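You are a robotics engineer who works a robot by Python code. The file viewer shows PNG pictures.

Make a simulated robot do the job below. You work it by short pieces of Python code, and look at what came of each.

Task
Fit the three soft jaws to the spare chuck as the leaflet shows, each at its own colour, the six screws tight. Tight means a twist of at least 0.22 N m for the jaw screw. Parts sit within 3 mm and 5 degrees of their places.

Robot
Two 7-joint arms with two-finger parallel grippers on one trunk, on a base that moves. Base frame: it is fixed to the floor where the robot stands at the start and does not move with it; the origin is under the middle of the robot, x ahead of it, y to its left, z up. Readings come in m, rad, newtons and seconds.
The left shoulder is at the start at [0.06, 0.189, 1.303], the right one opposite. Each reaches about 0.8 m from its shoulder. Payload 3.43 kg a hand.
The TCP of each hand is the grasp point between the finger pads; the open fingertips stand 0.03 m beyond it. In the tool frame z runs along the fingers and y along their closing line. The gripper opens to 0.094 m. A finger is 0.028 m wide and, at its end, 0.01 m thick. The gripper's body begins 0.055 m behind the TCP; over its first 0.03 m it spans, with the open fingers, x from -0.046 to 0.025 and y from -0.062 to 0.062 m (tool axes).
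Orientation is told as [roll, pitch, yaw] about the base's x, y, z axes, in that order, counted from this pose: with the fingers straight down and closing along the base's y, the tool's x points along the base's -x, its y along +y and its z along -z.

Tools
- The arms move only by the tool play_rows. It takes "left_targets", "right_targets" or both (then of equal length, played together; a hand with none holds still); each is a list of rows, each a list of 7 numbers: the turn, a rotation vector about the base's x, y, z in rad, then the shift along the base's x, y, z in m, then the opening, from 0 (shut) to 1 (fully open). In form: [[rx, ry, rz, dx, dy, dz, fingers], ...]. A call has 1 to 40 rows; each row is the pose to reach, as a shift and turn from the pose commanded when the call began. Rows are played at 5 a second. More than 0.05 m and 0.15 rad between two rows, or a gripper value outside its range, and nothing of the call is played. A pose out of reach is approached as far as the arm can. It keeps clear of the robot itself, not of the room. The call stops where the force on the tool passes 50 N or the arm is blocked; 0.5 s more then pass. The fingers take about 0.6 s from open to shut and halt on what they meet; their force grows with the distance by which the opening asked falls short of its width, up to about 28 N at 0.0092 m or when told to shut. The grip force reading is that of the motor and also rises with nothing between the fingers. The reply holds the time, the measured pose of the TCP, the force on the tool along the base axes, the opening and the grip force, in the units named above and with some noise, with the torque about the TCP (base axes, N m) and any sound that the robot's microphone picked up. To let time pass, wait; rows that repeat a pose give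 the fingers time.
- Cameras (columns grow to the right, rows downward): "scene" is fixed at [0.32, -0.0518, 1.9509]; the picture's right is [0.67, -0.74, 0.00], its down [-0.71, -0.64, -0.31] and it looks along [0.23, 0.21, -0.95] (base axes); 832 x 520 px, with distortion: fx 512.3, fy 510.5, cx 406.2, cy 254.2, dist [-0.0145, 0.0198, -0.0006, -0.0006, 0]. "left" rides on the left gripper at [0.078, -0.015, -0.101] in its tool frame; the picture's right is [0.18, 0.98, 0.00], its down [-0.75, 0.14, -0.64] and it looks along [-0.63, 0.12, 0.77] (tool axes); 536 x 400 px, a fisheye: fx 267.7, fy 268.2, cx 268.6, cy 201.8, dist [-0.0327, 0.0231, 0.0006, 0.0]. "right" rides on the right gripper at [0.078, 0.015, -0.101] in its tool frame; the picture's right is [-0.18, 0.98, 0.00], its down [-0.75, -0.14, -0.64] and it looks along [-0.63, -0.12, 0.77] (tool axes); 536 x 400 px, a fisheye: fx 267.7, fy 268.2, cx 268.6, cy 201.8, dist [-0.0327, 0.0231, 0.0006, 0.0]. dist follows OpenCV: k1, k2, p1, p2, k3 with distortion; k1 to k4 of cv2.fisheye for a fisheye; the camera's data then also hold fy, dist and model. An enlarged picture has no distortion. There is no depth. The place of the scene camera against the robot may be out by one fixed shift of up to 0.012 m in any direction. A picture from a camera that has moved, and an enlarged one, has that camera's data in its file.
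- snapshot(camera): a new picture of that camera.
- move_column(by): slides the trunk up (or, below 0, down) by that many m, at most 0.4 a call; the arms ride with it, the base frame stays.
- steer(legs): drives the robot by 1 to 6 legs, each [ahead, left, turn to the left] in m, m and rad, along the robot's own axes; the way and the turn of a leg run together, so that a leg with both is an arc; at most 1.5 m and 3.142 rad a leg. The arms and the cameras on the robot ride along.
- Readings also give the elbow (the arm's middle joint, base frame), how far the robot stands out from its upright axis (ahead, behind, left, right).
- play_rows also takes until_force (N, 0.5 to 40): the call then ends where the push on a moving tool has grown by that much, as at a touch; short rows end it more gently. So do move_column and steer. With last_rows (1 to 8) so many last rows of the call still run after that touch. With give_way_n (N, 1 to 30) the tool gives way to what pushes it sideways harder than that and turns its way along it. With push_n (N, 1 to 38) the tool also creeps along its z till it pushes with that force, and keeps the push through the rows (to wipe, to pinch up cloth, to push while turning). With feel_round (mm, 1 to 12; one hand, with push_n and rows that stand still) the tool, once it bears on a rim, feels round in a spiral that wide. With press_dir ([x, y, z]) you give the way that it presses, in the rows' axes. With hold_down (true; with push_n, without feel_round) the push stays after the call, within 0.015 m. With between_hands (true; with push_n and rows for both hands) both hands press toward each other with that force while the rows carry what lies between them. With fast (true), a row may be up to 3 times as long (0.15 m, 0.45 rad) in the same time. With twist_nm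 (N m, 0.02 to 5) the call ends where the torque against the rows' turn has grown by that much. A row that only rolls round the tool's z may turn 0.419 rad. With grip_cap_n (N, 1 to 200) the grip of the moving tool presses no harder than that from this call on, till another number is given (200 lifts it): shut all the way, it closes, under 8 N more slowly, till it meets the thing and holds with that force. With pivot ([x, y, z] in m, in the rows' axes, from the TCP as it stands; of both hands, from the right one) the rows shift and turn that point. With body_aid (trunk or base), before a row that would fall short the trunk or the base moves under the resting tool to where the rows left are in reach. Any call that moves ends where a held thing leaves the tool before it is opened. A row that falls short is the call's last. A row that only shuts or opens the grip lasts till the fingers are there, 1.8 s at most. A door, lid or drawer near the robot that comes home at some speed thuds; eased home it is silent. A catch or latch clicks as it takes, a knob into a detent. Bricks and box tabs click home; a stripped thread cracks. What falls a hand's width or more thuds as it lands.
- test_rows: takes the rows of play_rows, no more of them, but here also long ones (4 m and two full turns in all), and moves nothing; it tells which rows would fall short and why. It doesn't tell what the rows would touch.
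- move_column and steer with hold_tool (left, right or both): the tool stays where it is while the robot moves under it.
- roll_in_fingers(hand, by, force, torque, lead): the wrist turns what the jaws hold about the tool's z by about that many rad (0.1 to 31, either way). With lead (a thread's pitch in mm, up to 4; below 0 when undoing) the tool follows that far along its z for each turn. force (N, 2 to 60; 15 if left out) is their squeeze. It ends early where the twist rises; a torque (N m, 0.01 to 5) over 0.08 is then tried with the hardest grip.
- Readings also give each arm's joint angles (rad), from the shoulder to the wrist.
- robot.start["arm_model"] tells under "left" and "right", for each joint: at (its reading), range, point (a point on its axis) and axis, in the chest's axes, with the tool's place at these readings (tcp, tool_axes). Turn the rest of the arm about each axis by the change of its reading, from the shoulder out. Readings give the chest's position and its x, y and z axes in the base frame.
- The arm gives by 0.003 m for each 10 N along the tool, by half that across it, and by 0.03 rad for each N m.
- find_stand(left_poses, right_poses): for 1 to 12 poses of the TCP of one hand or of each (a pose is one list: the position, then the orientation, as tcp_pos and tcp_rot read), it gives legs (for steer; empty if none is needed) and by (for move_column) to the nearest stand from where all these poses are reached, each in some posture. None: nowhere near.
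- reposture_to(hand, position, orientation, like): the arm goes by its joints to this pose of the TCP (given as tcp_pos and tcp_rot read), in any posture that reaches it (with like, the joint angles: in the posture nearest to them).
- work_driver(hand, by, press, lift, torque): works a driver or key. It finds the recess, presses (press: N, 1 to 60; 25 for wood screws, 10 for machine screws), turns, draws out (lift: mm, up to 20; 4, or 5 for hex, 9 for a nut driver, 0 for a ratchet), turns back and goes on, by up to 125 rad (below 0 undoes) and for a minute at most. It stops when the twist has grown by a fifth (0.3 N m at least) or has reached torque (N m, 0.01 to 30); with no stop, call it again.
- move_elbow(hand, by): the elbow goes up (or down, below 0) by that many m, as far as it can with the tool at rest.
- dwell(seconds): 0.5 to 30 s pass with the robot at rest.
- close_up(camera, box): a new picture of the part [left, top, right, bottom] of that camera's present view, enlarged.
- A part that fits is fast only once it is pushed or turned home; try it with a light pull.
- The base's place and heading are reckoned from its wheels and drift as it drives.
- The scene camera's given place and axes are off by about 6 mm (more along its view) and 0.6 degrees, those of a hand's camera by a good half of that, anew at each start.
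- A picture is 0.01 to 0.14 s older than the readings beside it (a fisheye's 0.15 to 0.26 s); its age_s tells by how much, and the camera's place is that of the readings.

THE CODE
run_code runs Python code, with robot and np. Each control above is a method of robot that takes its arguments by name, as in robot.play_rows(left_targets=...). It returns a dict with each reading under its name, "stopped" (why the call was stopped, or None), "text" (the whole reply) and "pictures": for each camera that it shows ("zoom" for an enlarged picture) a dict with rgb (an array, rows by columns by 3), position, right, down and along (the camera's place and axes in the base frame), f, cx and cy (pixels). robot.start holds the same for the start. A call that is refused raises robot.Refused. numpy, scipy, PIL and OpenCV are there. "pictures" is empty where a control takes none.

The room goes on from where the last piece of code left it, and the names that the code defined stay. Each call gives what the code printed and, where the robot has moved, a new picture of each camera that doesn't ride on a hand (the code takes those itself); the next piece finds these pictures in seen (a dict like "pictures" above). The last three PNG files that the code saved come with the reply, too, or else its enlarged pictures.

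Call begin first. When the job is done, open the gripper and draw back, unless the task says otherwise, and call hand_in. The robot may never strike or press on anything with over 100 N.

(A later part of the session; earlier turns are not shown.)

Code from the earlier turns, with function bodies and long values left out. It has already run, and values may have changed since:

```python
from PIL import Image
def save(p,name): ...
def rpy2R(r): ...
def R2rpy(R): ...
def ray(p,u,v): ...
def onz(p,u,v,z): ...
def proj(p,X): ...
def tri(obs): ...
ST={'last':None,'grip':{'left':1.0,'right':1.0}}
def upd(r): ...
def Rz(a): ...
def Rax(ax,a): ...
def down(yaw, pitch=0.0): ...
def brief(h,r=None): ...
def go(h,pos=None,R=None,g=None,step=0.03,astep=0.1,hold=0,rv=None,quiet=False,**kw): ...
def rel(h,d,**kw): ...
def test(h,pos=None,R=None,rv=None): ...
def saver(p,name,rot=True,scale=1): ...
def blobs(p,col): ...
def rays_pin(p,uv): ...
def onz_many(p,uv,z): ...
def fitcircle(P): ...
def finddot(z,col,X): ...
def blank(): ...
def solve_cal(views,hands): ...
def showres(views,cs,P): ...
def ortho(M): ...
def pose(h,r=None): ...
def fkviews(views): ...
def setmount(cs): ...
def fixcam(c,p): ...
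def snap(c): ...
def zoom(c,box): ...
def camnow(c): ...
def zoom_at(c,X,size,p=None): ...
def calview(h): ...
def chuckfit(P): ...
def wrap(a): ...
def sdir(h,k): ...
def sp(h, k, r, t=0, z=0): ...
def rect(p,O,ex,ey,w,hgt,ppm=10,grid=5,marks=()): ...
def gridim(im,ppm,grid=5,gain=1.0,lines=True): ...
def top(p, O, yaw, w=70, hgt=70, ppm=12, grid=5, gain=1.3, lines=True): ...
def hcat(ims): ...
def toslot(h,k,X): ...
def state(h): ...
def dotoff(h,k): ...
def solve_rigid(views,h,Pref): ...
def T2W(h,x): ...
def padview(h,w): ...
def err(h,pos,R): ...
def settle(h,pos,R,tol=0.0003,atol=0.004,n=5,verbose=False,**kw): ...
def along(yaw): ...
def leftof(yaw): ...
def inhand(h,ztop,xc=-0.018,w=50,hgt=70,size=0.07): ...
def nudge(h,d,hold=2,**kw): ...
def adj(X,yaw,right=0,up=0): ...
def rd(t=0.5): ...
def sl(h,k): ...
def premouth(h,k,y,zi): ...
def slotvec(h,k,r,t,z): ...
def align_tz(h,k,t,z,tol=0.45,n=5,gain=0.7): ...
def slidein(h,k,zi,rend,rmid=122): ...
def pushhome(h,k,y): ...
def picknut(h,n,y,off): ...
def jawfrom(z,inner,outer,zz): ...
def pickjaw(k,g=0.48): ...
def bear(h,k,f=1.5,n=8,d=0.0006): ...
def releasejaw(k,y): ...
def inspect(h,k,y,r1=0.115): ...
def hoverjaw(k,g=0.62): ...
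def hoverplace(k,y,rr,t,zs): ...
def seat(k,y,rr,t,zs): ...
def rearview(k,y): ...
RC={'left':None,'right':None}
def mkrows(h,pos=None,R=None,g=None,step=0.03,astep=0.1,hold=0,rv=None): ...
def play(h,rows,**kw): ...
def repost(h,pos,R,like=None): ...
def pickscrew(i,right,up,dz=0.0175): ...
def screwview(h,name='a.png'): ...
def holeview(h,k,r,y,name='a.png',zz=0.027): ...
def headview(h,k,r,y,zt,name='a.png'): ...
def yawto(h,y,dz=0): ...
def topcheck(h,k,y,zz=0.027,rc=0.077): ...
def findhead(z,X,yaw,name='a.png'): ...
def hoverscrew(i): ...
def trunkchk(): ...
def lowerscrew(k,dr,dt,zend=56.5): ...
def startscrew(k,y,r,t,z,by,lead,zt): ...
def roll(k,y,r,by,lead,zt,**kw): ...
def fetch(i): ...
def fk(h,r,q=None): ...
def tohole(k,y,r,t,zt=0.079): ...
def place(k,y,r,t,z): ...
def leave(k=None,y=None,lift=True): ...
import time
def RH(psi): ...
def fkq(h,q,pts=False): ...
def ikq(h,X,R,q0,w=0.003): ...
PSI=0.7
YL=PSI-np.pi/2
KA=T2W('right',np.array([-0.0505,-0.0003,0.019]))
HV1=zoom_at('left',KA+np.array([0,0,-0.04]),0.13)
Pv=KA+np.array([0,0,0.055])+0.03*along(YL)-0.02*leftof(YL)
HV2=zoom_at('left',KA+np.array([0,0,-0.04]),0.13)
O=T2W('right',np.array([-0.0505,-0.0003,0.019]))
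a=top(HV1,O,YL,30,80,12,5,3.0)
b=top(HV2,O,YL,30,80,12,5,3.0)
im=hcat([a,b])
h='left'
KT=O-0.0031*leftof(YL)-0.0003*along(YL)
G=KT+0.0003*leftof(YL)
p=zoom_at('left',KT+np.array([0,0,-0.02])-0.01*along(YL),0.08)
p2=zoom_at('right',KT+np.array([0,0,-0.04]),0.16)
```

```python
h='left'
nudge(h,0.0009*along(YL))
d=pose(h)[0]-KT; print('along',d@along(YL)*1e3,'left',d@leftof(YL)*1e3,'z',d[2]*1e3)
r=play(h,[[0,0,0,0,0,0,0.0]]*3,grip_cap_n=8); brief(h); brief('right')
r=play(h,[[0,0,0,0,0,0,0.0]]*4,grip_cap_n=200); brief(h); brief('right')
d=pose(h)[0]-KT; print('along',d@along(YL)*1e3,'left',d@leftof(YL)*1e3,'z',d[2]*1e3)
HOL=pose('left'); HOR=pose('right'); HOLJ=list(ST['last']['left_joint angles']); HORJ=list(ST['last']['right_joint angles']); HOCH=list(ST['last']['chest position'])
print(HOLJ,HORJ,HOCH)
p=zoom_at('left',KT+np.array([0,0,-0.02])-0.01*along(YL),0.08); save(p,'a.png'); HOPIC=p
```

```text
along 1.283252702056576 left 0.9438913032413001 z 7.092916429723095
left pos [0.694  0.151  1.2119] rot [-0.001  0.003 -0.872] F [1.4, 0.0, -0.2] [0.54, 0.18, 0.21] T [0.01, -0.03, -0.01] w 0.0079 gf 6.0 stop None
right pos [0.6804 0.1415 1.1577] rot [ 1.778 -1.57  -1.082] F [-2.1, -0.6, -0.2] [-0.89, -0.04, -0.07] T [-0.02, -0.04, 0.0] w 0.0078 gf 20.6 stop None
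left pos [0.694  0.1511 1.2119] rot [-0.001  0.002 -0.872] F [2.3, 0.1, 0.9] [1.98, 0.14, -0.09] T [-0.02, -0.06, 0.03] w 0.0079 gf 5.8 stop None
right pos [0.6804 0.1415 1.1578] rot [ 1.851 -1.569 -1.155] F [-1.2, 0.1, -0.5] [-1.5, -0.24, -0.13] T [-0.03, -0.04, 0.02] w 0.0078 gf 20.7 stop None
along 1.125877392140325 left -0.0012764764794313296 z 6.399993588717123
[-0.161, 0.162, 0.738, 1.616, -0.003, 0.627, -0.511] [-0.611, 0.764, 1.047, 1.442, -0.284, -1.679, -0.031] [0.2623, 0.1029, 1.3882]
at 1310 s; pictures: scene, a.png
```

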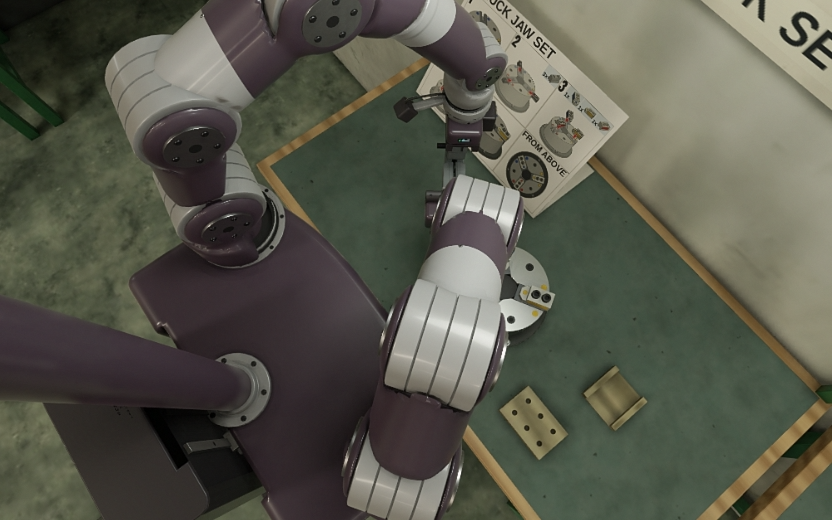

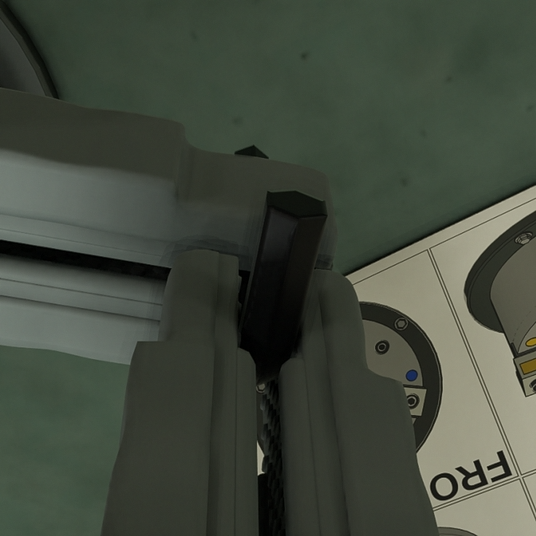

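```python
h='left'
r=play(h,[[0,0,0,0,0,0,0.2]]*3,grip_cap_n=200); brief(h)
def kd():
    d=pose('left')[0]-KT; Rr=pose('left')[1].T@pose('right')[1]
    print('along %.2f left %.2f z %.2f'%(d@along(YL)*1e3,d@leftof(YL)*1e3,d[2]*1e3),'right x in left frame',np.round(Rr[:,0],4)); return d
kd()
G=KT+0.0002*leftof(YL)+np.array([0,0,0.0062])
go(h,G+np.array([0,0,0.008]),down(YL),step=0.004,hold=2); kd()
go(h,G,down(YL),step=0.002,hold=3); kd()
```

```text
left pos [0.694  0.1515 1.212 ] rot [-0.001  0.003 -0.872] F [0.6, 0.2, -0.2] [0.07, -0.11, -0.26] T [-0.01, -0.04, 0.02] w 0.0189 gf 0.1 stop None
along 0.67 left 0.44 z 6.41 right x in left frame [-0.0023  0.0006  1.    ]
along -0.35 left -0.15 z 14.14 right x in left frame [-0.002   0.0011  1.    ]
along 0.84 left 0.38 z 6.96 right x in left frame [ 0.0087 -0.0003  1.    ]
at 1313 s; pictures: scene
```

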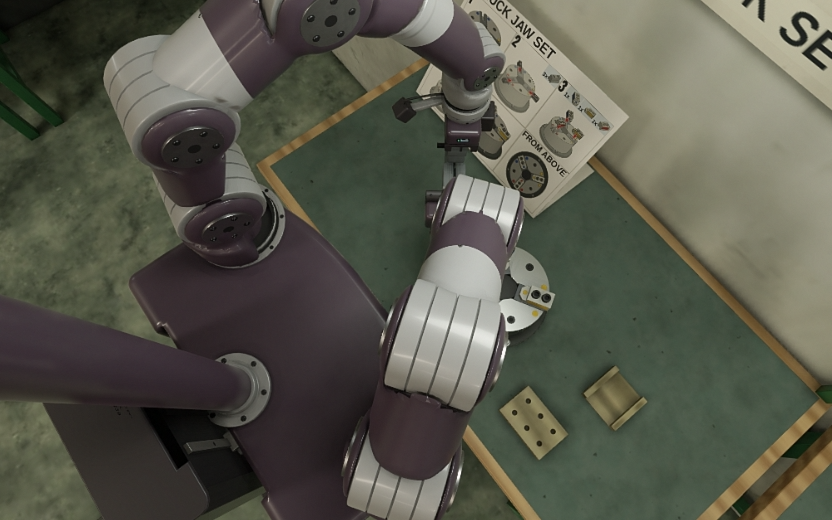

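```python
h='left'
def tipoff():
    d=kd(); Rr=pose('left')[1].T@pose('right')[1]
    x0=d@along(YL)*1e3; return x0, x0+Rr[0,0]*96, d@leftof(YL)*1e3
for pre in (0.003*along(YL),-0.003*along(YL),np.array([0,0,-0.002]),0.003*along(YL)):
    go(h,G+pre,down(YL),step=0.002,hold=1); go(h,G,down(YL),step=0.0015,hold=3)
    t=tipoff(); print(np.round(t,2))
    if abs(t[0])<0.7 and abs(t[1])<0.7 and abs(t[2])<1.0: break
```

```text
along 0.02 left 0.19 z 5.90 right x in left frame [ 0.0056 -0.0038  1.    ]
[0.02 0.56 0.19]
at 1315 s; pictures: scene
```

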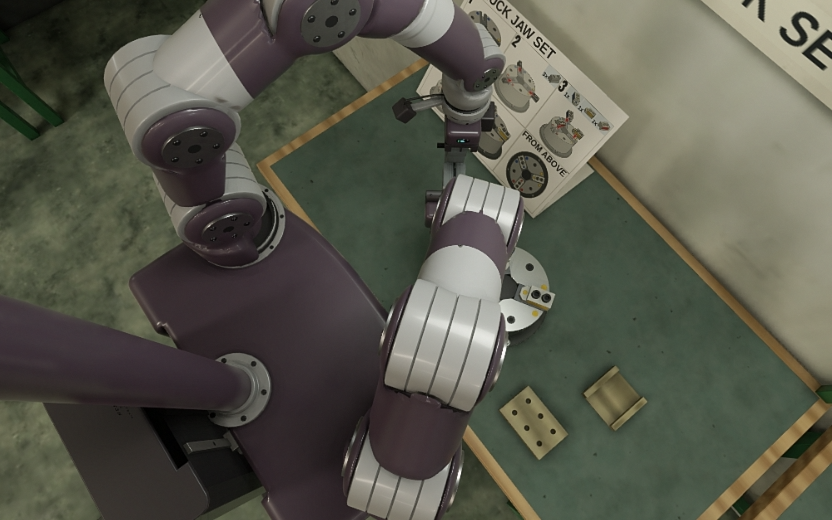

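```python
h='left'
r=play(h,[[0,0,0,0,0,0,0.0]]*5,grip_cap_n=200); brief(h); brief('right')
print(np.round(tipoff(),2))
HOL=pose('left'); HOR=pose('right'); HOLJ=list(ST['last']['left_joint angles']); HORJ=list(ST['last']['right_joint angles']); HOCH=list(ST['last']['chest position'])
print(r['text'][:1500])
```

```text
left pos [0.692  0.1525 1.2115] rot [ 0.006 -0.003 -0.872] F [1.5, 0.1, 1.0] [0.54, 0.25, 0.21] T [0.04, 0.0, -0.01] w 0.0079 gf 27.9 stop None
right pos [0.6806 0.1416 1.1577] rot [ 0.959 -1.571 -0.263] F [-0.9, 0.2, -0.3] [-0.69, -0.28, -0.2] T [0.01, -0.01, 0.03] w 0.0078 gf 20.3 stop None
along -0.30 left -0.54 z 5.89 right x in left frame [ 0.0047 -0.0063  1.    ]
[-0.3   0.16 -0.54]
time: 1316.3
left_tcp_pos: [0.692, 0.1525, 1.2115]
left_tcp_rot: [0.006, -0.003, -0.872]
left_wrist_force: [1.5, 0.1, 1.0]
left_mean force: [0.54, 0.25, 0.21]
left_wrist_torque: [0.04, 0.0, -0.01]
left_gripper_width: 0.0079
left_grip_force: 27.9
left_joint angles: [-0.161, 0.154, 0.742, 1.627, -0.005, 0.613, -0.51]
left_elbow: [0.5156, 0.2175, 1.6176]
right_tcp_pos: [0.6806, 0.1416, 1.1577]
right_tcp_rot: [0.959, -1.571, -0.263]
right_wrist_force: [-0.9, 0.2, -0.3]
right_mean force: [-0.69, -0.28, -0.2]
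right_wrist_torque: [0.01, -0.01, 0.03]
right_gripper_width: 0.0078
right_grip_force: 20.3
right_joint angles: [-0.611, 0.763, 1.047, 1.443, -0.283, -1.677, -0.03]
right_elbow: [0.5173, 0.0073, 1.4309]
left joints allow a turn about the tool's z of: [2.443, -3.491]
trunk travel left (down, up): [-0.96, 0.03]
robot x, y, heading: [0.2614, 0.1013, -0.195]
stands out: [0.463, 0.253, 0.265, 0.279]
chest position: [0.2623, 0.1029, 1.3882]
chest axes: [[0.9806, -0.1961, -0.0015], [0.1961, 0.9806, -0.0006], [0.0015, 0.0003, 1.0]]
at 1316 s; pictures: scene
```

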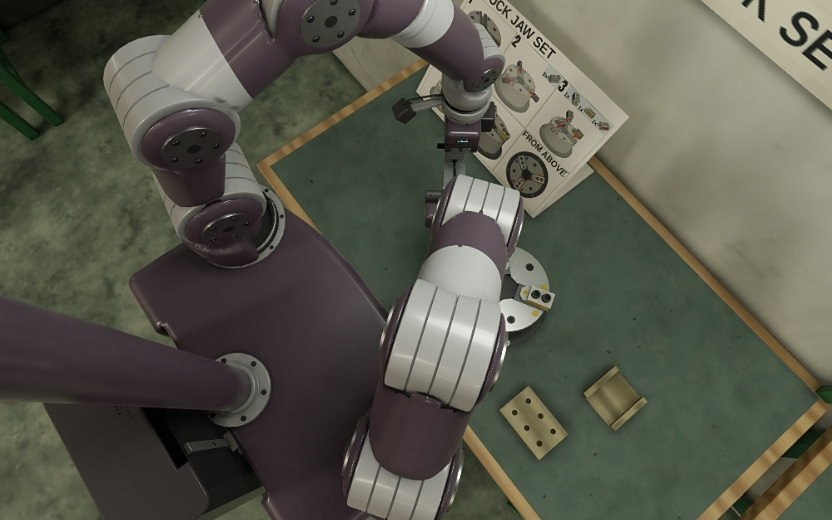

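```python
h='right'
r=play(h,[[0,0,0,0,0,0,0.35]]*4); brief(h); brief('left')
go(h,pose(h)[0]-0.045*along(PSI)+np.array([0,0,0.0]),RH(PSI),g=0.35,step=0.008,hold=1)
go(h,pose(h)[0]+np.array([0,0,0.0]),RH(PSI),g=1.0,hold=4); brief(h); brief('left')
KTIP=np.array([0.0002,-0.0003,0.1025])
X=T2W('left',KTIP)
pL=zoom_at('left',X,0.06); KPIC0=pL; KPOSE0=pose('left')
top(pL,X,YL,30,30,20,2,3.0).save('a.png')
pR=zoom_at('right',X+np.array([0,0,0.05]),0.14); save(pR,'b.png'); KPICR=pR
for z in (0.03,0.06,0.1025): print(z,proj(pR,T2W('left',np.array([0,-0.0003,z]))))
```

```text
right pos [0.6811 0.1418 1.1579] rot [ 0.761 -1.569 -0.068] F [-0.1, -0.8, -0.6] [-0.06, 0.03, 0.05] T [-0.01, -0.01, 0.01] w 0.033 gf 0.0 stop None
left pos [0.6919 0.1525 1.2114] rot [ 0.002 -0.003 -0.872] F [-0.7, 1.3, -0.1] [0.33, 0.06, -0.09] T [0.03, 0.05, -0.04] w 0.0079 gf 28.4 stop None
right pos [0.6467 0.1138 1.1577] rot [ 2.151 -1.566 -1.448] F [-0.8, 0.2, -0.1] [-0.31, -0.02, 0.16] T [0.03, 0.02, 0.01] w 0.0942 gf 0.1 stop None
left pos [0.6919 0.1524 1.2114] rot [ 0.004 -0.003 -0.872] F [0.7, 0.2, 0.6] [0.05, 0.07, 0.45] T [-0.04, 0.05, 0.04] w 0.0079 gf 27.7 stop None
0.03 [[281.5651 364.6093]]
0.06 [[264.0158 282.5539]]
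0.1025 [[231.4675 130.3682]]
at 1320 s; pictures: scene, a.png, b.png
```

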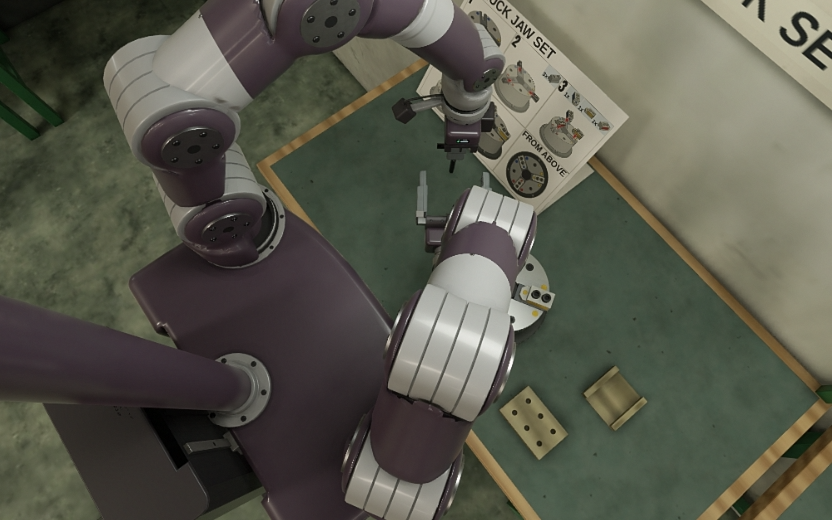

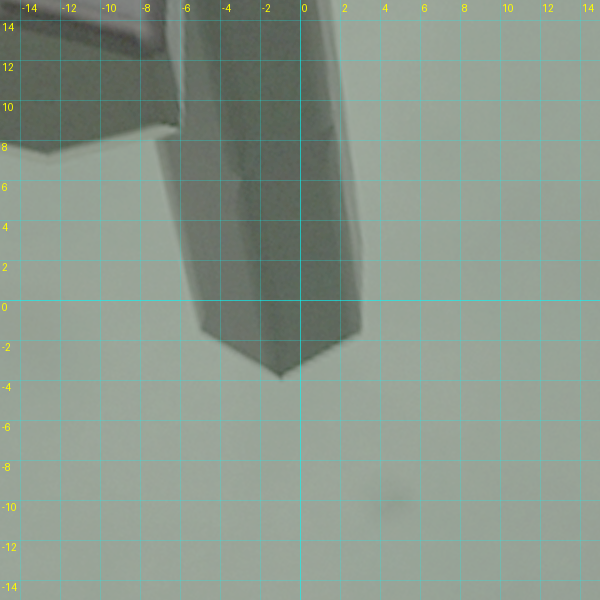

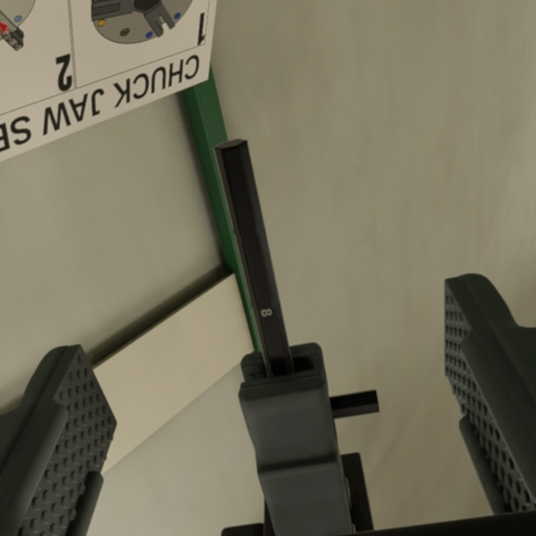

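```python
KTIP=np.array([0.0002,0.0005,0.1005])
go('left',np.array([0.68,0.28,1.21]),down(YL),g=0.0,step=0.02); brief('left')
h='right'
go(h,np.array([0.72,0.04,1.22]),RH(0.45),g=0.5,step=0.025)
go(h,np.array([0.76,-0.10,1.24]),RH(0.05),step=0.025)
go(h,np.array([0.70,-0.38,1.24]),RH(-0.60),step=0.025); brief(h); print(ST['last']['right_joint angles'])
print(ST['last']['chest position'])
```

```text
left pos [0.6824 0.2803 1.2084] rot [-0.002  0.004 -0.873] F [-0.9, 0.2, 0.5]  T [0.02, 0.01, 0.03] w 0.0079 gf 27.9 stop None
right pos [ 0.7051 -0.3798  1.2368] rot [-0.464 -1.566 -0.135] F [0.6, -0.7, 0.0]  T [-0.01, 0.01, -0.01] w 0.0466 gf 0.0 stop None
[0.394, 0.525, 0.958, 1.557, 0.007, -1.468, -0.003]
[0.2621, 0.1016, 1.3878]
at 1329 s; pictures: scene
```

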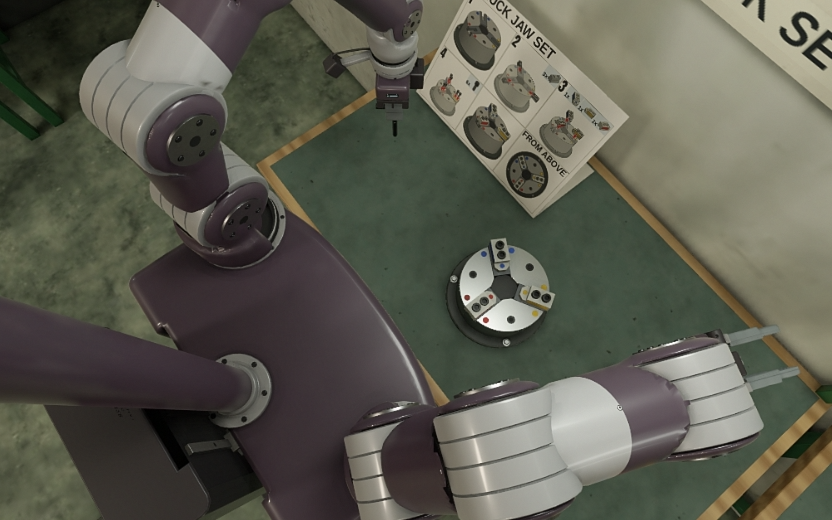

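```python
h='left'
def tipgo(X,yaw,**kw):
    R=down(yaw); return go('left',X-R@KTIP,R,g=0.0,**kw)
def tipnow(k):
    X=T2W('left',KTIP); s=toslot('left',k,X); R=pose('left')[1]; L=ST['last']
    print('tip rtz',np.round(s,2),'lean mrad',np.round(R[:2,2]*1e3,1),'yaw %.3f'%np.arctan2(-R[1,0],-R[0,0]),'F',L.get('left_mean force',L['left_wrist_force']),'T',L['left_wrist_torque'],'w',L['left_gripper_width'],'gf',L['left_grip_force'],'trunk',trunkchk())
    return s
YD=-0.7
tipgo(sp(h,'b',0.067,0,0.10),YD,step=0.025); 
tipgo(sp(h,'b',0.077,0,0.055),YD,step=0.01,hold=2); rd(0.5); tipnow('b'); print(ST['last']['left_joint angles'])
p=zoom_at('left',sp(h,'b',0.06,0,0.03),0.10); save(p,'a.png'); B1=p
yb=wrap(sdir(h,'b')+np.pi)
a=top(p,sp(h,'b',0.067,0,0.0325),yb,40,70,12,5,2.0); b=top(p,sp(h,'b',0.067,0,0.027),yb,40,70,12,5,2.0)
hcat([a,b]).save('b.png')
```

```text
tip rtz [77.03 -1.28 55.29] lean mrad [-4.2 -0.7] yaw -0.699 F [-0.02, 0.25, -0.07] T [0.0, -0.03, 0.0] w 0.0079 gf 28.1 trunk -0.6
[-0.489, 0.546, 0.693, 1.332, 0.007, 0.572, -0.019]
at 1335 s; pictures: scene, a.png, b.png
```

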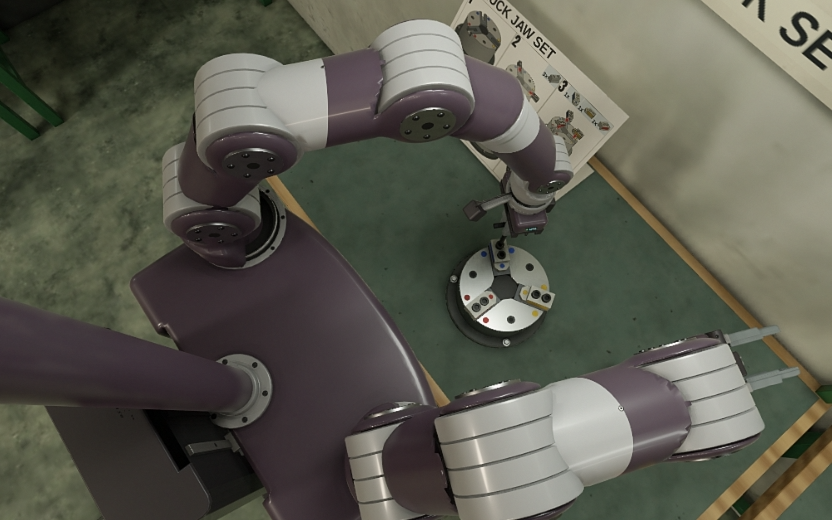

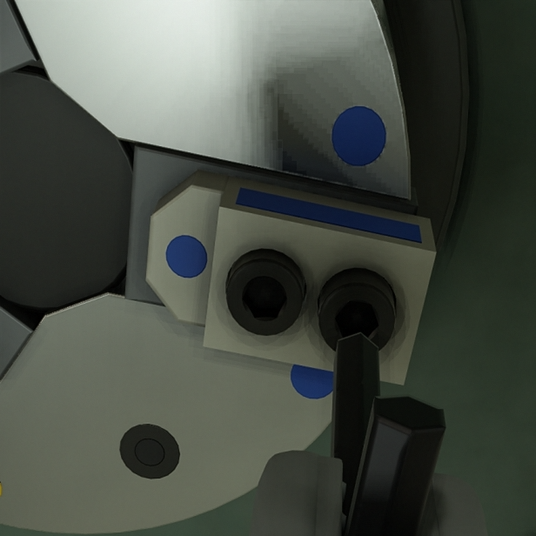

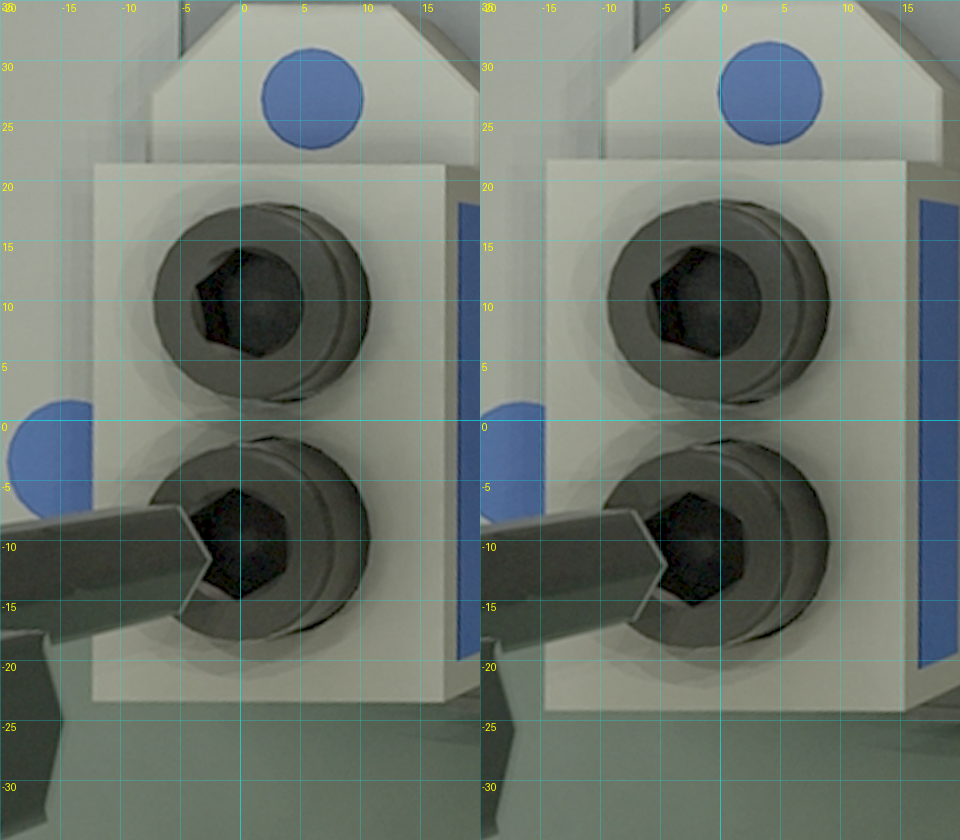

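```python
h='left'
def aim(k,r,t,z,yaw,n=3,tol=0.5):
    X=sp('left',k,r/1e3,t/1e3,z/1e3)
    tipgo(X+np.array([0,0,0.006]),yaw,step=0.01,hold=1)
    tipgo(X,yaw,step=0.002,hold=3)
    for i in range(n):
        e=X-T2W('left',KTIP)
        if np.linalg.norm(e[:2])<tol/1e3: break
        nudge('left',np.array([e[0],e[1],0])*0.8)
    return tipnow(k)
def keyview(k,r,zt,name='a.png',w=30,hh=50):
    y=wrap(sdir('left',k)+np.pi)
    p=zoom_at('left',sp('left',k,0.067,0,0.032),0.07)
    s=toslot('left',k,T2W('left',KTIP))
    a=top(p,sp('left',k,r/1e3,0,zt/1e3),y,w,hh,16,2,2.5); b=top(p,sp('left',k,r/1e3,0,s[2]/1e3),y,w,hh,16,2,2.5)
    hcat([a,b]).save(name); return p
aim('b',77.2,0.5,40,-0.2)
p=keyview('b',77,35)
```

```text
tip rtz [77.52  0.57 40.24] lean mrad [7.7 1. ] yaw -0.203 F [-0.13, 0.12, 0.11] T [0.02, -0.02, -0.03] w 0.0079 gf 28.1 trunk -0.6
at 1340 s; pictures: scene, a.png
```

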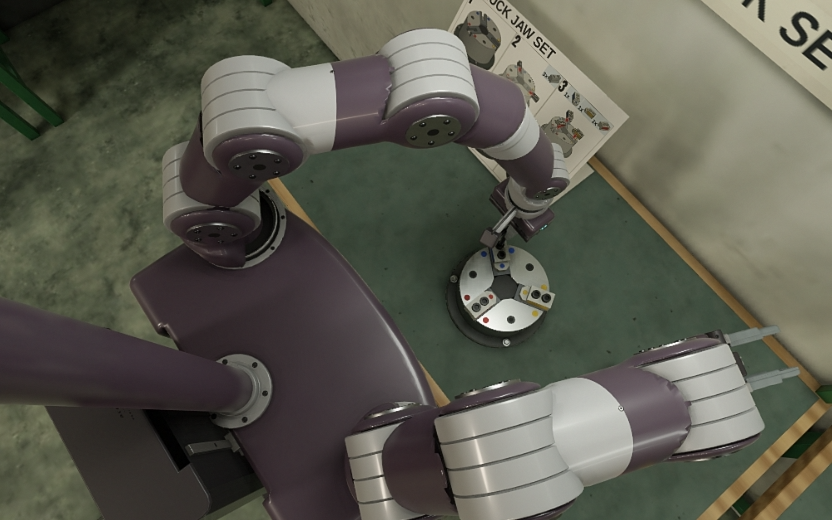

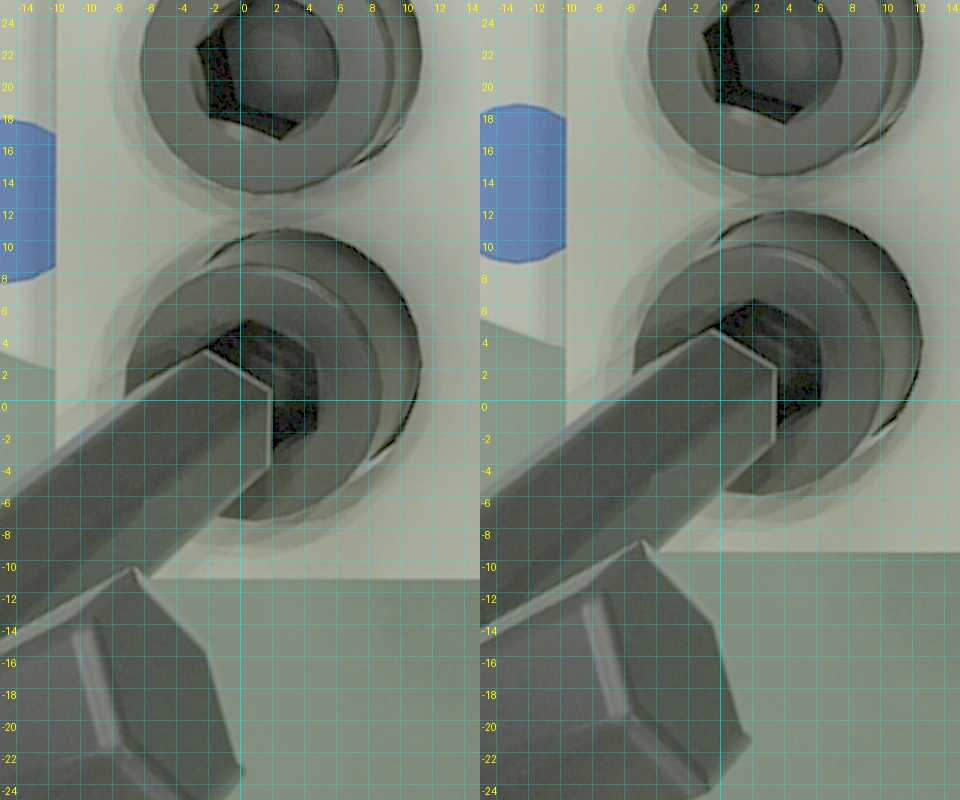

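```python
h='left'
nudge(h,slotvec(h,'b',-0.4,0.8,0)); tipnow('b')
t0=time.time()
r=upd(robot.work_driver(hand='left',by=20,press=10,lift=5,torque=0.4)); RC['left']=None
print(r['text'][:600]); print(r['stopped']); print([ (k,r[k]) for k in r if k not in ('text','pictures') and not k.startswith('right') and not k.startswith('left_')])
print(time.time()-t0)
rd(0.5); tipnow('b')
p=keyview('b',77,32.5)
```

```text
tip rtz [76.7   1.28 40.4 ] lean mrad [7.7 1. ] yaw -0.205 F [0.27, 0.3, -0.16] T [-0.02, 0.03, -0.01] w 0.0079 gf 27.9 trunk -0.6
time: 1403.3
left_tcp_pos: [0.6793, 0.0005, 1.1044]
left_tcp_rot: [0.038, -0.009, -0.68]
left_wrist_force: [-0.1, 0.3, -1.3]
left_mean force: [-0.18, 0.18, 3.63]
left_wrist_torque: [0.0, -0.01, 0.02]
left_gripper_width: 0.0079
left_grip_force: 28.3
left_joint angles: [-0.524, 0.625, 0.656, 1.34, -0.077, 0.511, 0.106]
left_elbow: [0.5483, 0.1086, 1.5309]
right_tcp_pos: [0.7035, -0.3795, 1.237]
right_tcp_rot: [-0.337, -1.567, -0.259]
right_wrist_force: [-0.8, 0.3, -0.3]
right_mean force: [-0.06, -0.05, 0.02]
right_wrist_torque: [-0.01, -0.02, 0.0]
right_gripper_width: 0.0466
right_grip_force: 0.
the bit has found no recess
[('stopped', 'the bit has found no recess'), ('time', 1403.3), ('trunk travel left (down, up)', [-0.96, 0.03]), ('robot x, y, heading', [0.2614, 0.1013, -0.195]), ('stands out', [0.571, 0.253, 0.277, 0.429]), ('chest position', [0.2622, 0.099, 1.3879]), ('chest axes', [[0.9806, -0.1961, -0.0018], [0.1961, 0.9806, 0.0011], [0.0016, -0.0015, 1.0]]), ('turned', 0.0)]
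155.43415999412537
tip rtz [74.96  2.99 33.36] lean mrad [32.3 22.4] yaw -0.683 F [-0.15, 0.15, -0.38] T [-0.01, 0.01, 0.01] w 0.0079 gf 28.4 trunk -0.6
at 1404 s; pictures: scene, a.png
```

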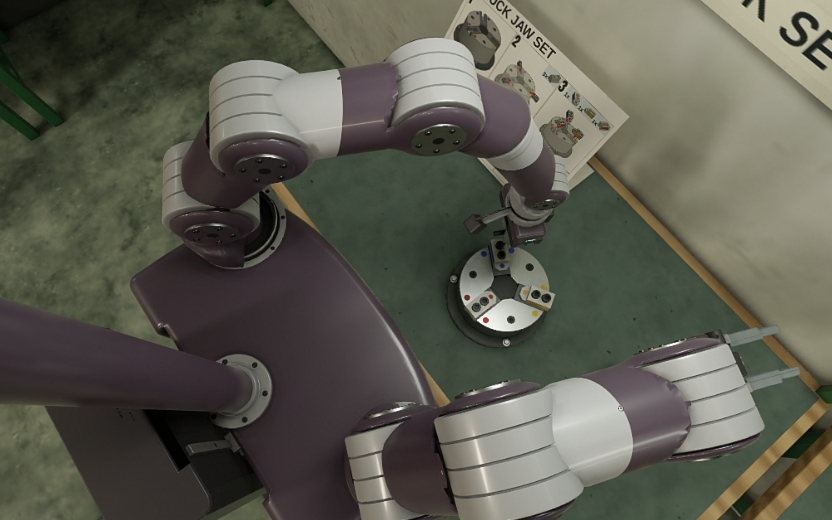

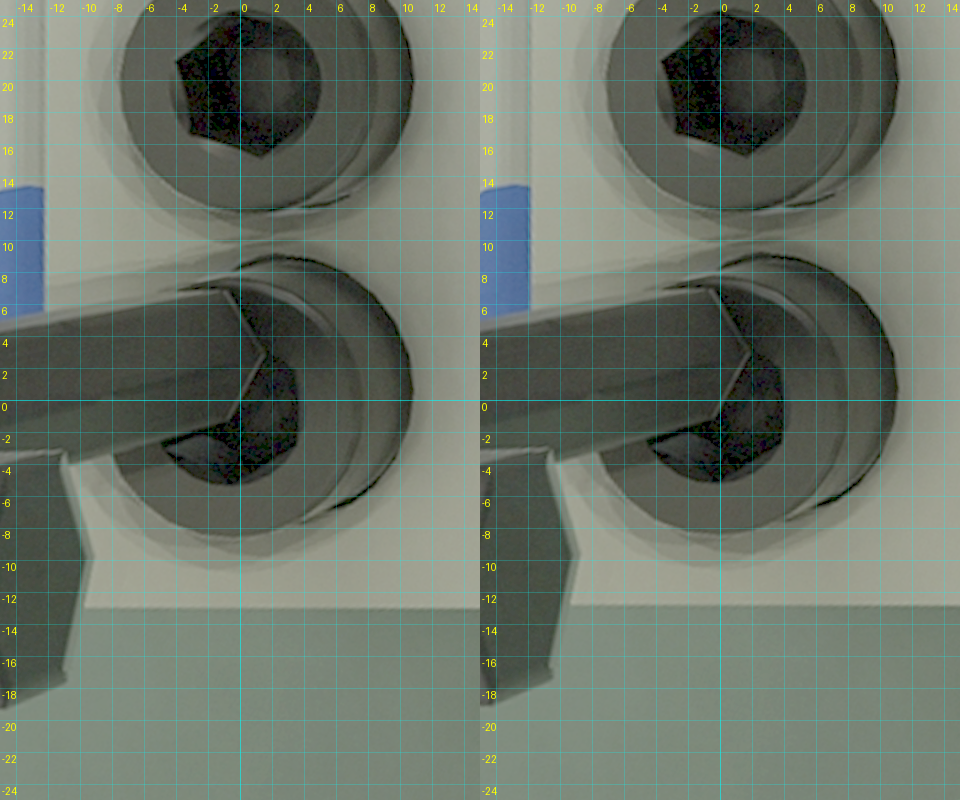

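```python
h='left'
go(h,pose(h)[0]+np.array([0,0,0.03]),pose(h)[1],g=0.0,step=0.006,hold=1); RC['left']=None
tipgo(sp(h,'b',0.077,0,0.07),-0.7,step=0.01,hold=2); rd(0.5); tipnow('b')
def toolrect(p,P,z,x0=0.0,w=30,hh=70,ppm=12):
    X=P[0]+P[1]@np.array([x0,0,z])
    return gridim(np.array(rect(p,X,-P[1][:,1],P[1][:,0],w,hh,ppm,grid=0)) if False else None,ppm) if False else None
def toolproj(p,P,pts): return proj(p,np.array([P[0]+P[1]@np.array(x) for x in pts]))
def onplane_tool(p,P,u,v,axis,val):
    o,d=ray(p,u,v); o=P[1].T@(o-P[0]); d=P[1].T@d
    s=(val-o[axis])/d[axis]; return (o+s*d)*1e3
X=T2W('left',KTIP); p=zoom_at('left',X,0.06); KPIC1=p; KPOSE1=pose('left')
a=Image.fromarray(np.clip(KPIC0['rgb']*2.5,0,255).astype('uint8')); b=Image.fromarray(np.clip(p['rgb']*2.5,0,255).astype('uint8'))
hcat([a,b]).save('a.png')
p=zoom_at('left',T2W('left',np.array([0.01,0,0.02])),0.08); 
a=Image.fromarray(np.clip(HOPIC['rgb']*2.5,0,255).astype('uint8')); b=Image.fromarray(np.clip(p['rgb']*2.5,0,255).astype('uint8'))
hcat([a,b]).save('b.png'); KPIC1b=p
```

```text
tip rtz [77.3  -0.88 68.79] lean mrad [-4.4 -2.7] yaw -0.700 F [0.03, -0.01, -0.29] T [0.0, -0.01, 0.01] w 0.0079 gf 27.6 trunk -0.6
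at 1407 s; pictures: scene, a.png, b.png
```

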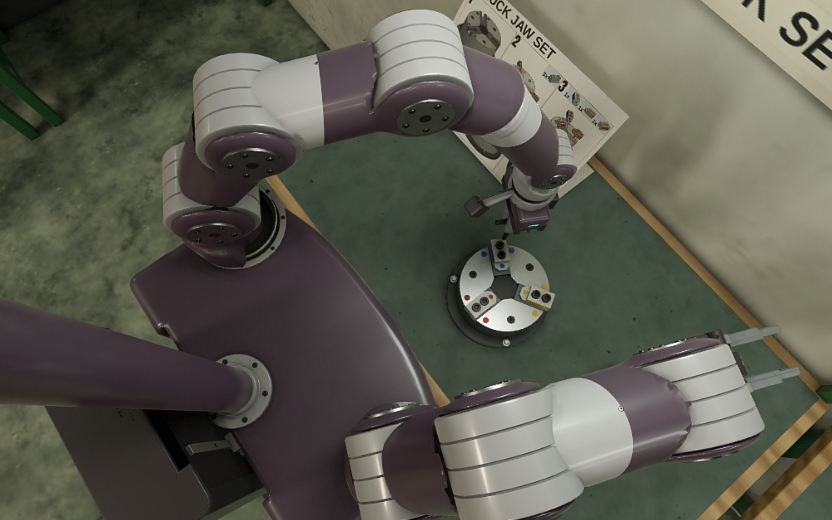

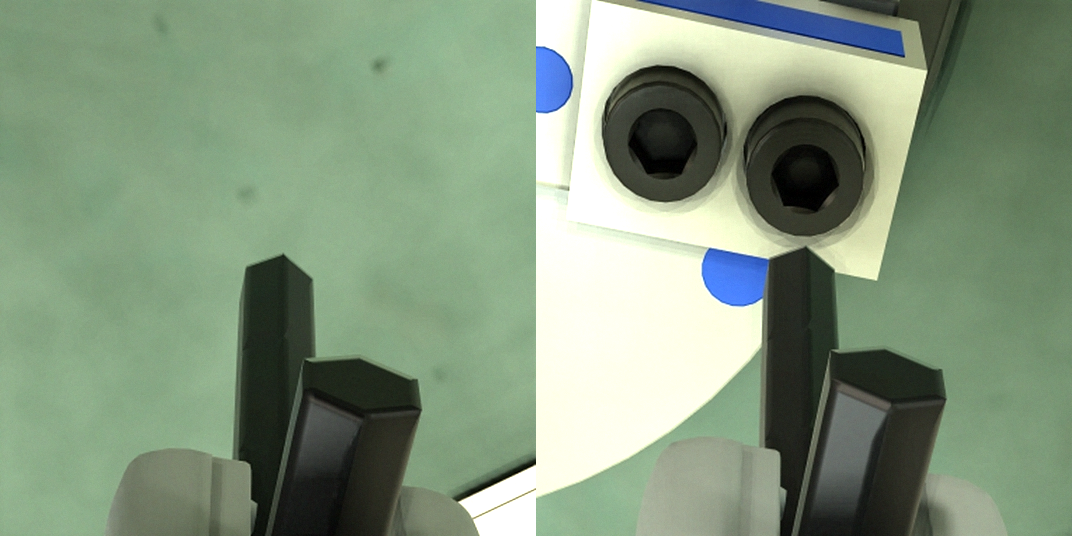

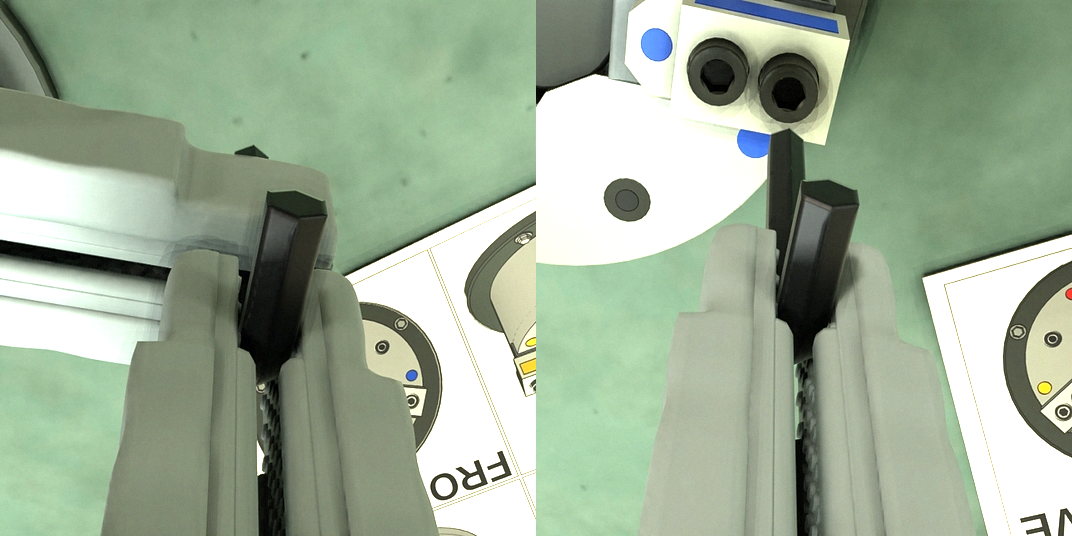

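```python
h='left'
print(toslot(h,'b',sp(h,'b',0.077,0.001,0.03)), (sp(h,'b',0.077,0.001,0.03)-sp(h,'b',0.077,0,0.03))@leftof(wrap(sdir(h,'b')+np.pi)))
def turnto(yaw_from,yaw_to,g=0.0):
    # free-air roll about the vertical, unwrapped
    P=T2W('left',KTIP); n=max(1,int(np.ceil(abs(yaw_to-yaw_from)/2.0)))
    for i in range(1,n+1):
        tipgo(P,yaw_from+(yaw_to-yaw_from)*i/n,astep=0.14)
turnto(-0.7,1.908); print(ST['last']['left_joint angles'])
aim('b',77.2,-0.5,38,1.908)
p=keyview('b',77,35)
```

```text
[77.  1. 30.] 0.001000000000000038
[-0.487, 0.546, 0.62, 1.391, -0.003, 0.585, 2.594]
tip rtz [77.5  -0.81 37.94] lean mrad [-0.1  2.8] yaw 1.906 F [0.32, -0.4, 0.06] T [0.02, 0.01, 0.0] w 0.0079 gf 28.0 trunk -0.6
at 1416 s; pictures: scene, a.png
```

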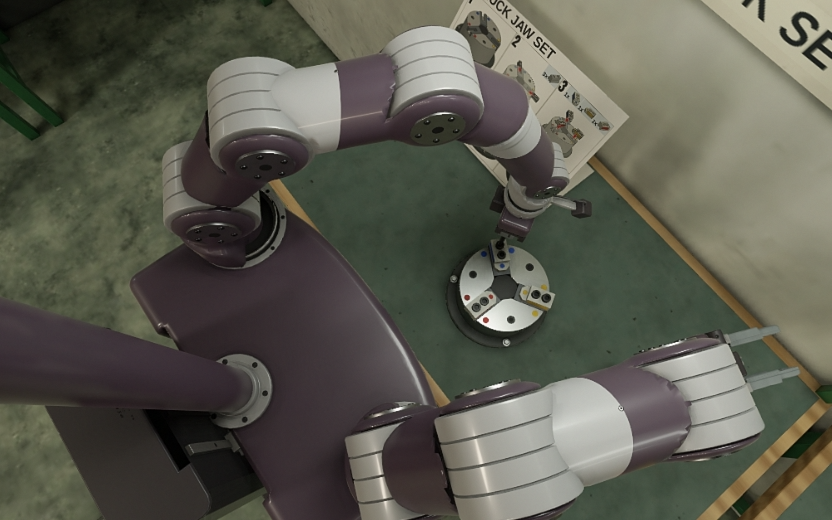

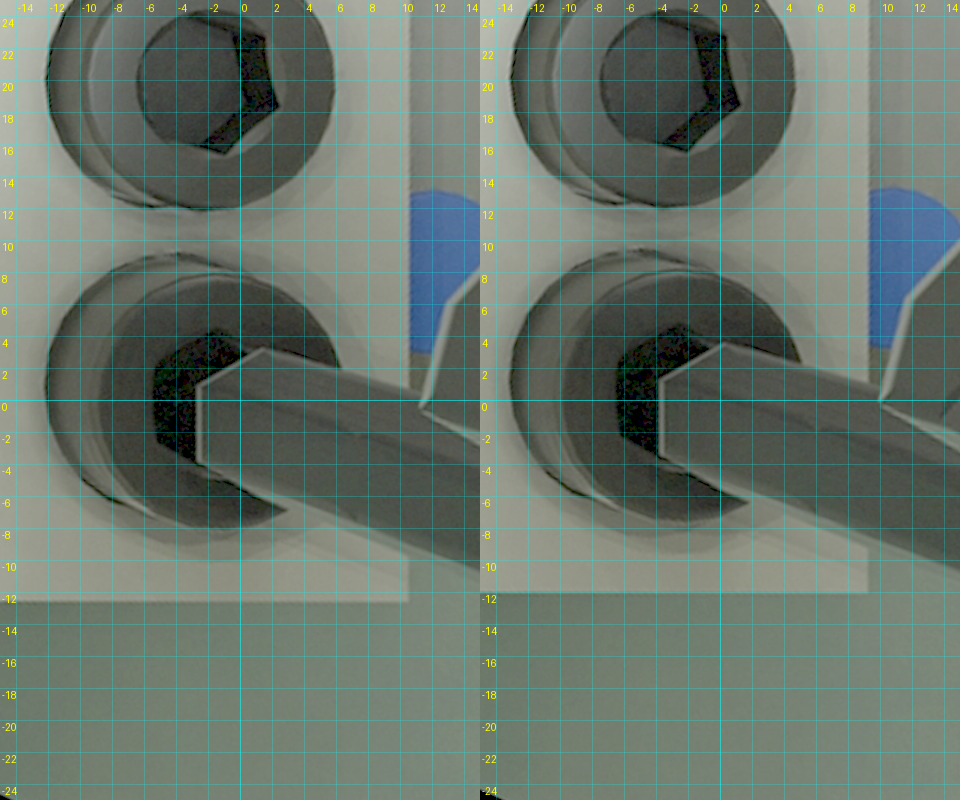

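```python
h='left'
nudge(h,slotvec(h,'b',-0.7,0.9,0)); tipnow('b')
def press(d,f=3,step=0.7):
    n=int(np.ceil(d/step)); rows=[[0,0,0,0,0,-step*1e-3*i,0.0] for i in range(1,n+1)]; rows+= [rows[-1]]*2
    r=play('left',rows,until_force=f); return r
r=press(10); rd(0.5); tipnow('b')
p=keyview('b',77,33)
```

```text
tip rtz [76.21 -0.04 38.02] lean mrad [-0.8  3.4] yaw 1.907 F [0.13, 0.16, -0.24] T [0.04, 0.01, 0.03] w 0.0079 gf 28.1 trunk -0.6
tip rtz [77.15  0.36 27.73] lean mrad [3.  0.1] yaw 1.907 F [-0.11, 0.3, -0.28] T [0.06, 0.04, 0.01] w 0.0079 gf 28.1 trunk -0.6
at 1421 s; pictures: scene, a.png
```

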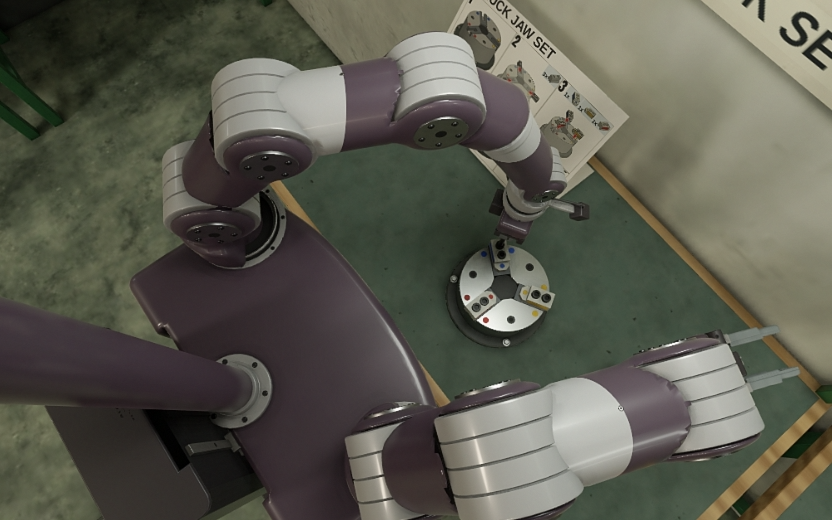

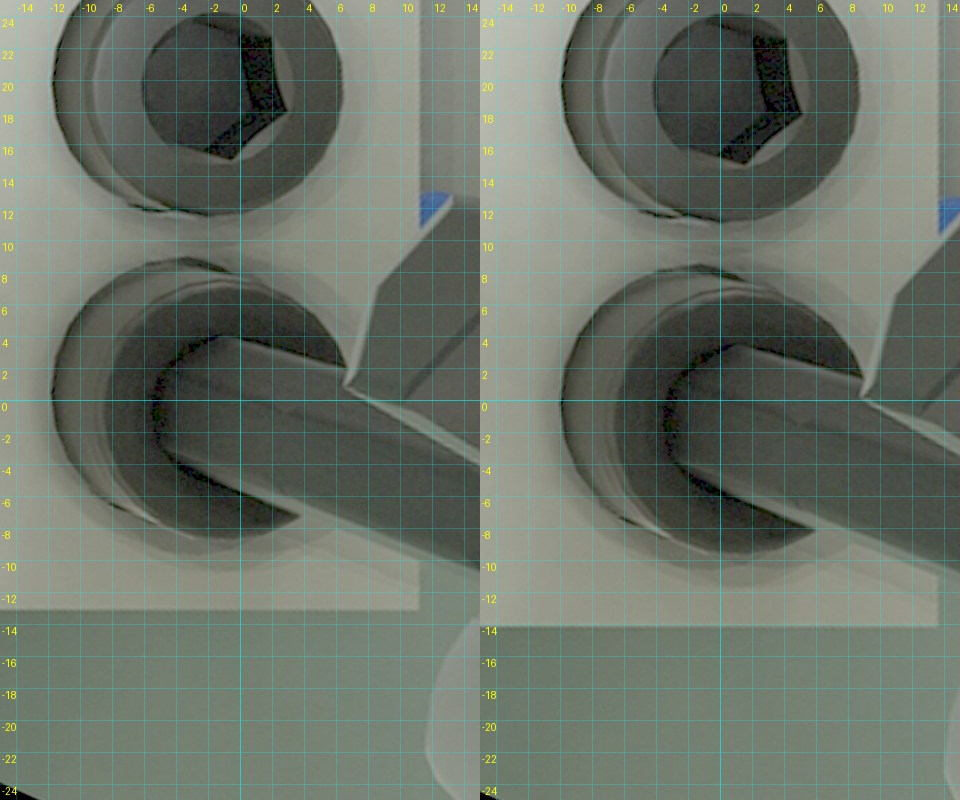

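```python
h='left'
r=press(5,3,0.5); rd(0.5); s0=tipnow('b')
def tz(): return ST['last']['left_wrist_torque'][2]
def yawnow():
    R=pose('left')[1]; y=np.arctan2(-R[1,0],-R[0,0]); j=ST['last']['left_joint angles']
    ref=j[6]-j[0]-0.195-0.975   # rough unwrapped yaw
    return y+2*np.pi*np.round((ref-y)/(2*np.pi))
print(yawnow())
def twist(ang,step=0.12,lim=0.2,lead=1.5,up=0.0):
    n=int(np.ceil(abs(ang)/step)); P,R=pose('left'); piv=R@KTIP
    rows=[[0,0,-ang*i/n,0,0,-lead*1e-3*ang*i/n/(2*np.pi)+up*1e-3*min(1,i/2),0.0] for i in range(1,n+1)]
    y0=yawnow()
    r=upd(robot.play_rows(left_targets=[[float(x) for x in w] for w in rows],twist_nm=lim,pivot=[float(x) for x in piv])); RC['left']=None
    print('turned %.3f'%(y0-yawnow()),'Tz',tz(),'F',r['left_wrist_force'],'w',r['left_gripper_width'],'stop:',r['stopped'], [l for l in r['text'].split('\n') if 'sound' in l or 'hear' in l])
    return r
r=twist(0.5,0.06,0.2,up=0.5); rd(0.5); tipnow('b')
```

```text
tip rtz [76.31  0.65 28.21] lean mrad [3.  0.1] yaw 1.907 F [0.04, 0.6, -0.32] T [0.07, 0.02, 0.0] w 0.0079 gf 27.9 trunk -1.6
1.907015162039901
turned 0.496 Tz 0.02 F [-0.7, 0.0, -0.7] w 0.0079 stop: None []
tip rtz [77.24 -0.06 28.41] lean mrad [ 2.8 -1.7] yaw 1.410 F [-0.42, 0.07, -0.45] T [0.04, 0.1, -0.01] w 0.0079 gf 27.9 trunk -1.5
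at 1426 s; pictures: scene
```

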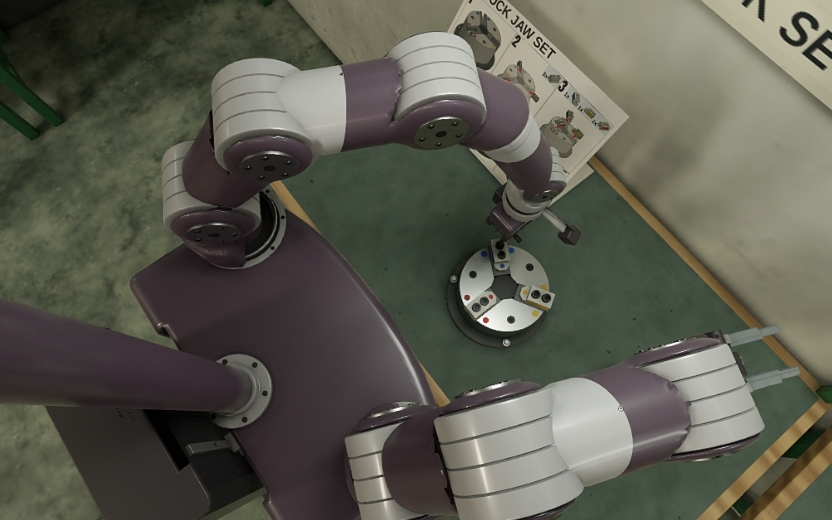

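```python
h='left'
r=twist(2.35,0.12,0.2); tipnow('b')
if not r['stopped']:
    r=twist(2.39,0.12,0.2); rd(0.5); tipnow('b')
print(yawnow(),ST['last']['left_joint angles'])
p=keyview('b',77,33)
```

```text
turned 2.350 Tz 0.0 F [-0.2, 0.3, -0.5] w 0.0079 stop: None []
tip rtz [77.3   0.74 27.91] lean mrad [-0.4  5.4] yaw -0.940 F [-0.2, 0.3, -0.5] T [0.09, 0.03, 0.0] w 0.0079 gf 27.7 trunk -1.5
turned 2.393 Tz 0.04 F [0.4, -0.8, 0.1] w 0.0079 stop: None []
tip rtz [77.28 -0.99 26.83] lean mrad [-0.2  2.8] yaw 2.952 F [0.42, -0.4, -0.23] T [-0.02, -0.08, 0.0] w 0.0079 gf 27.6 trunk -1.6
-3.3309914619184435 [-0.49, 0.653, 0.634, 1.356, -0.003, 0.499, -2.641]
at 1435 s; pictures: scene, a.png
```

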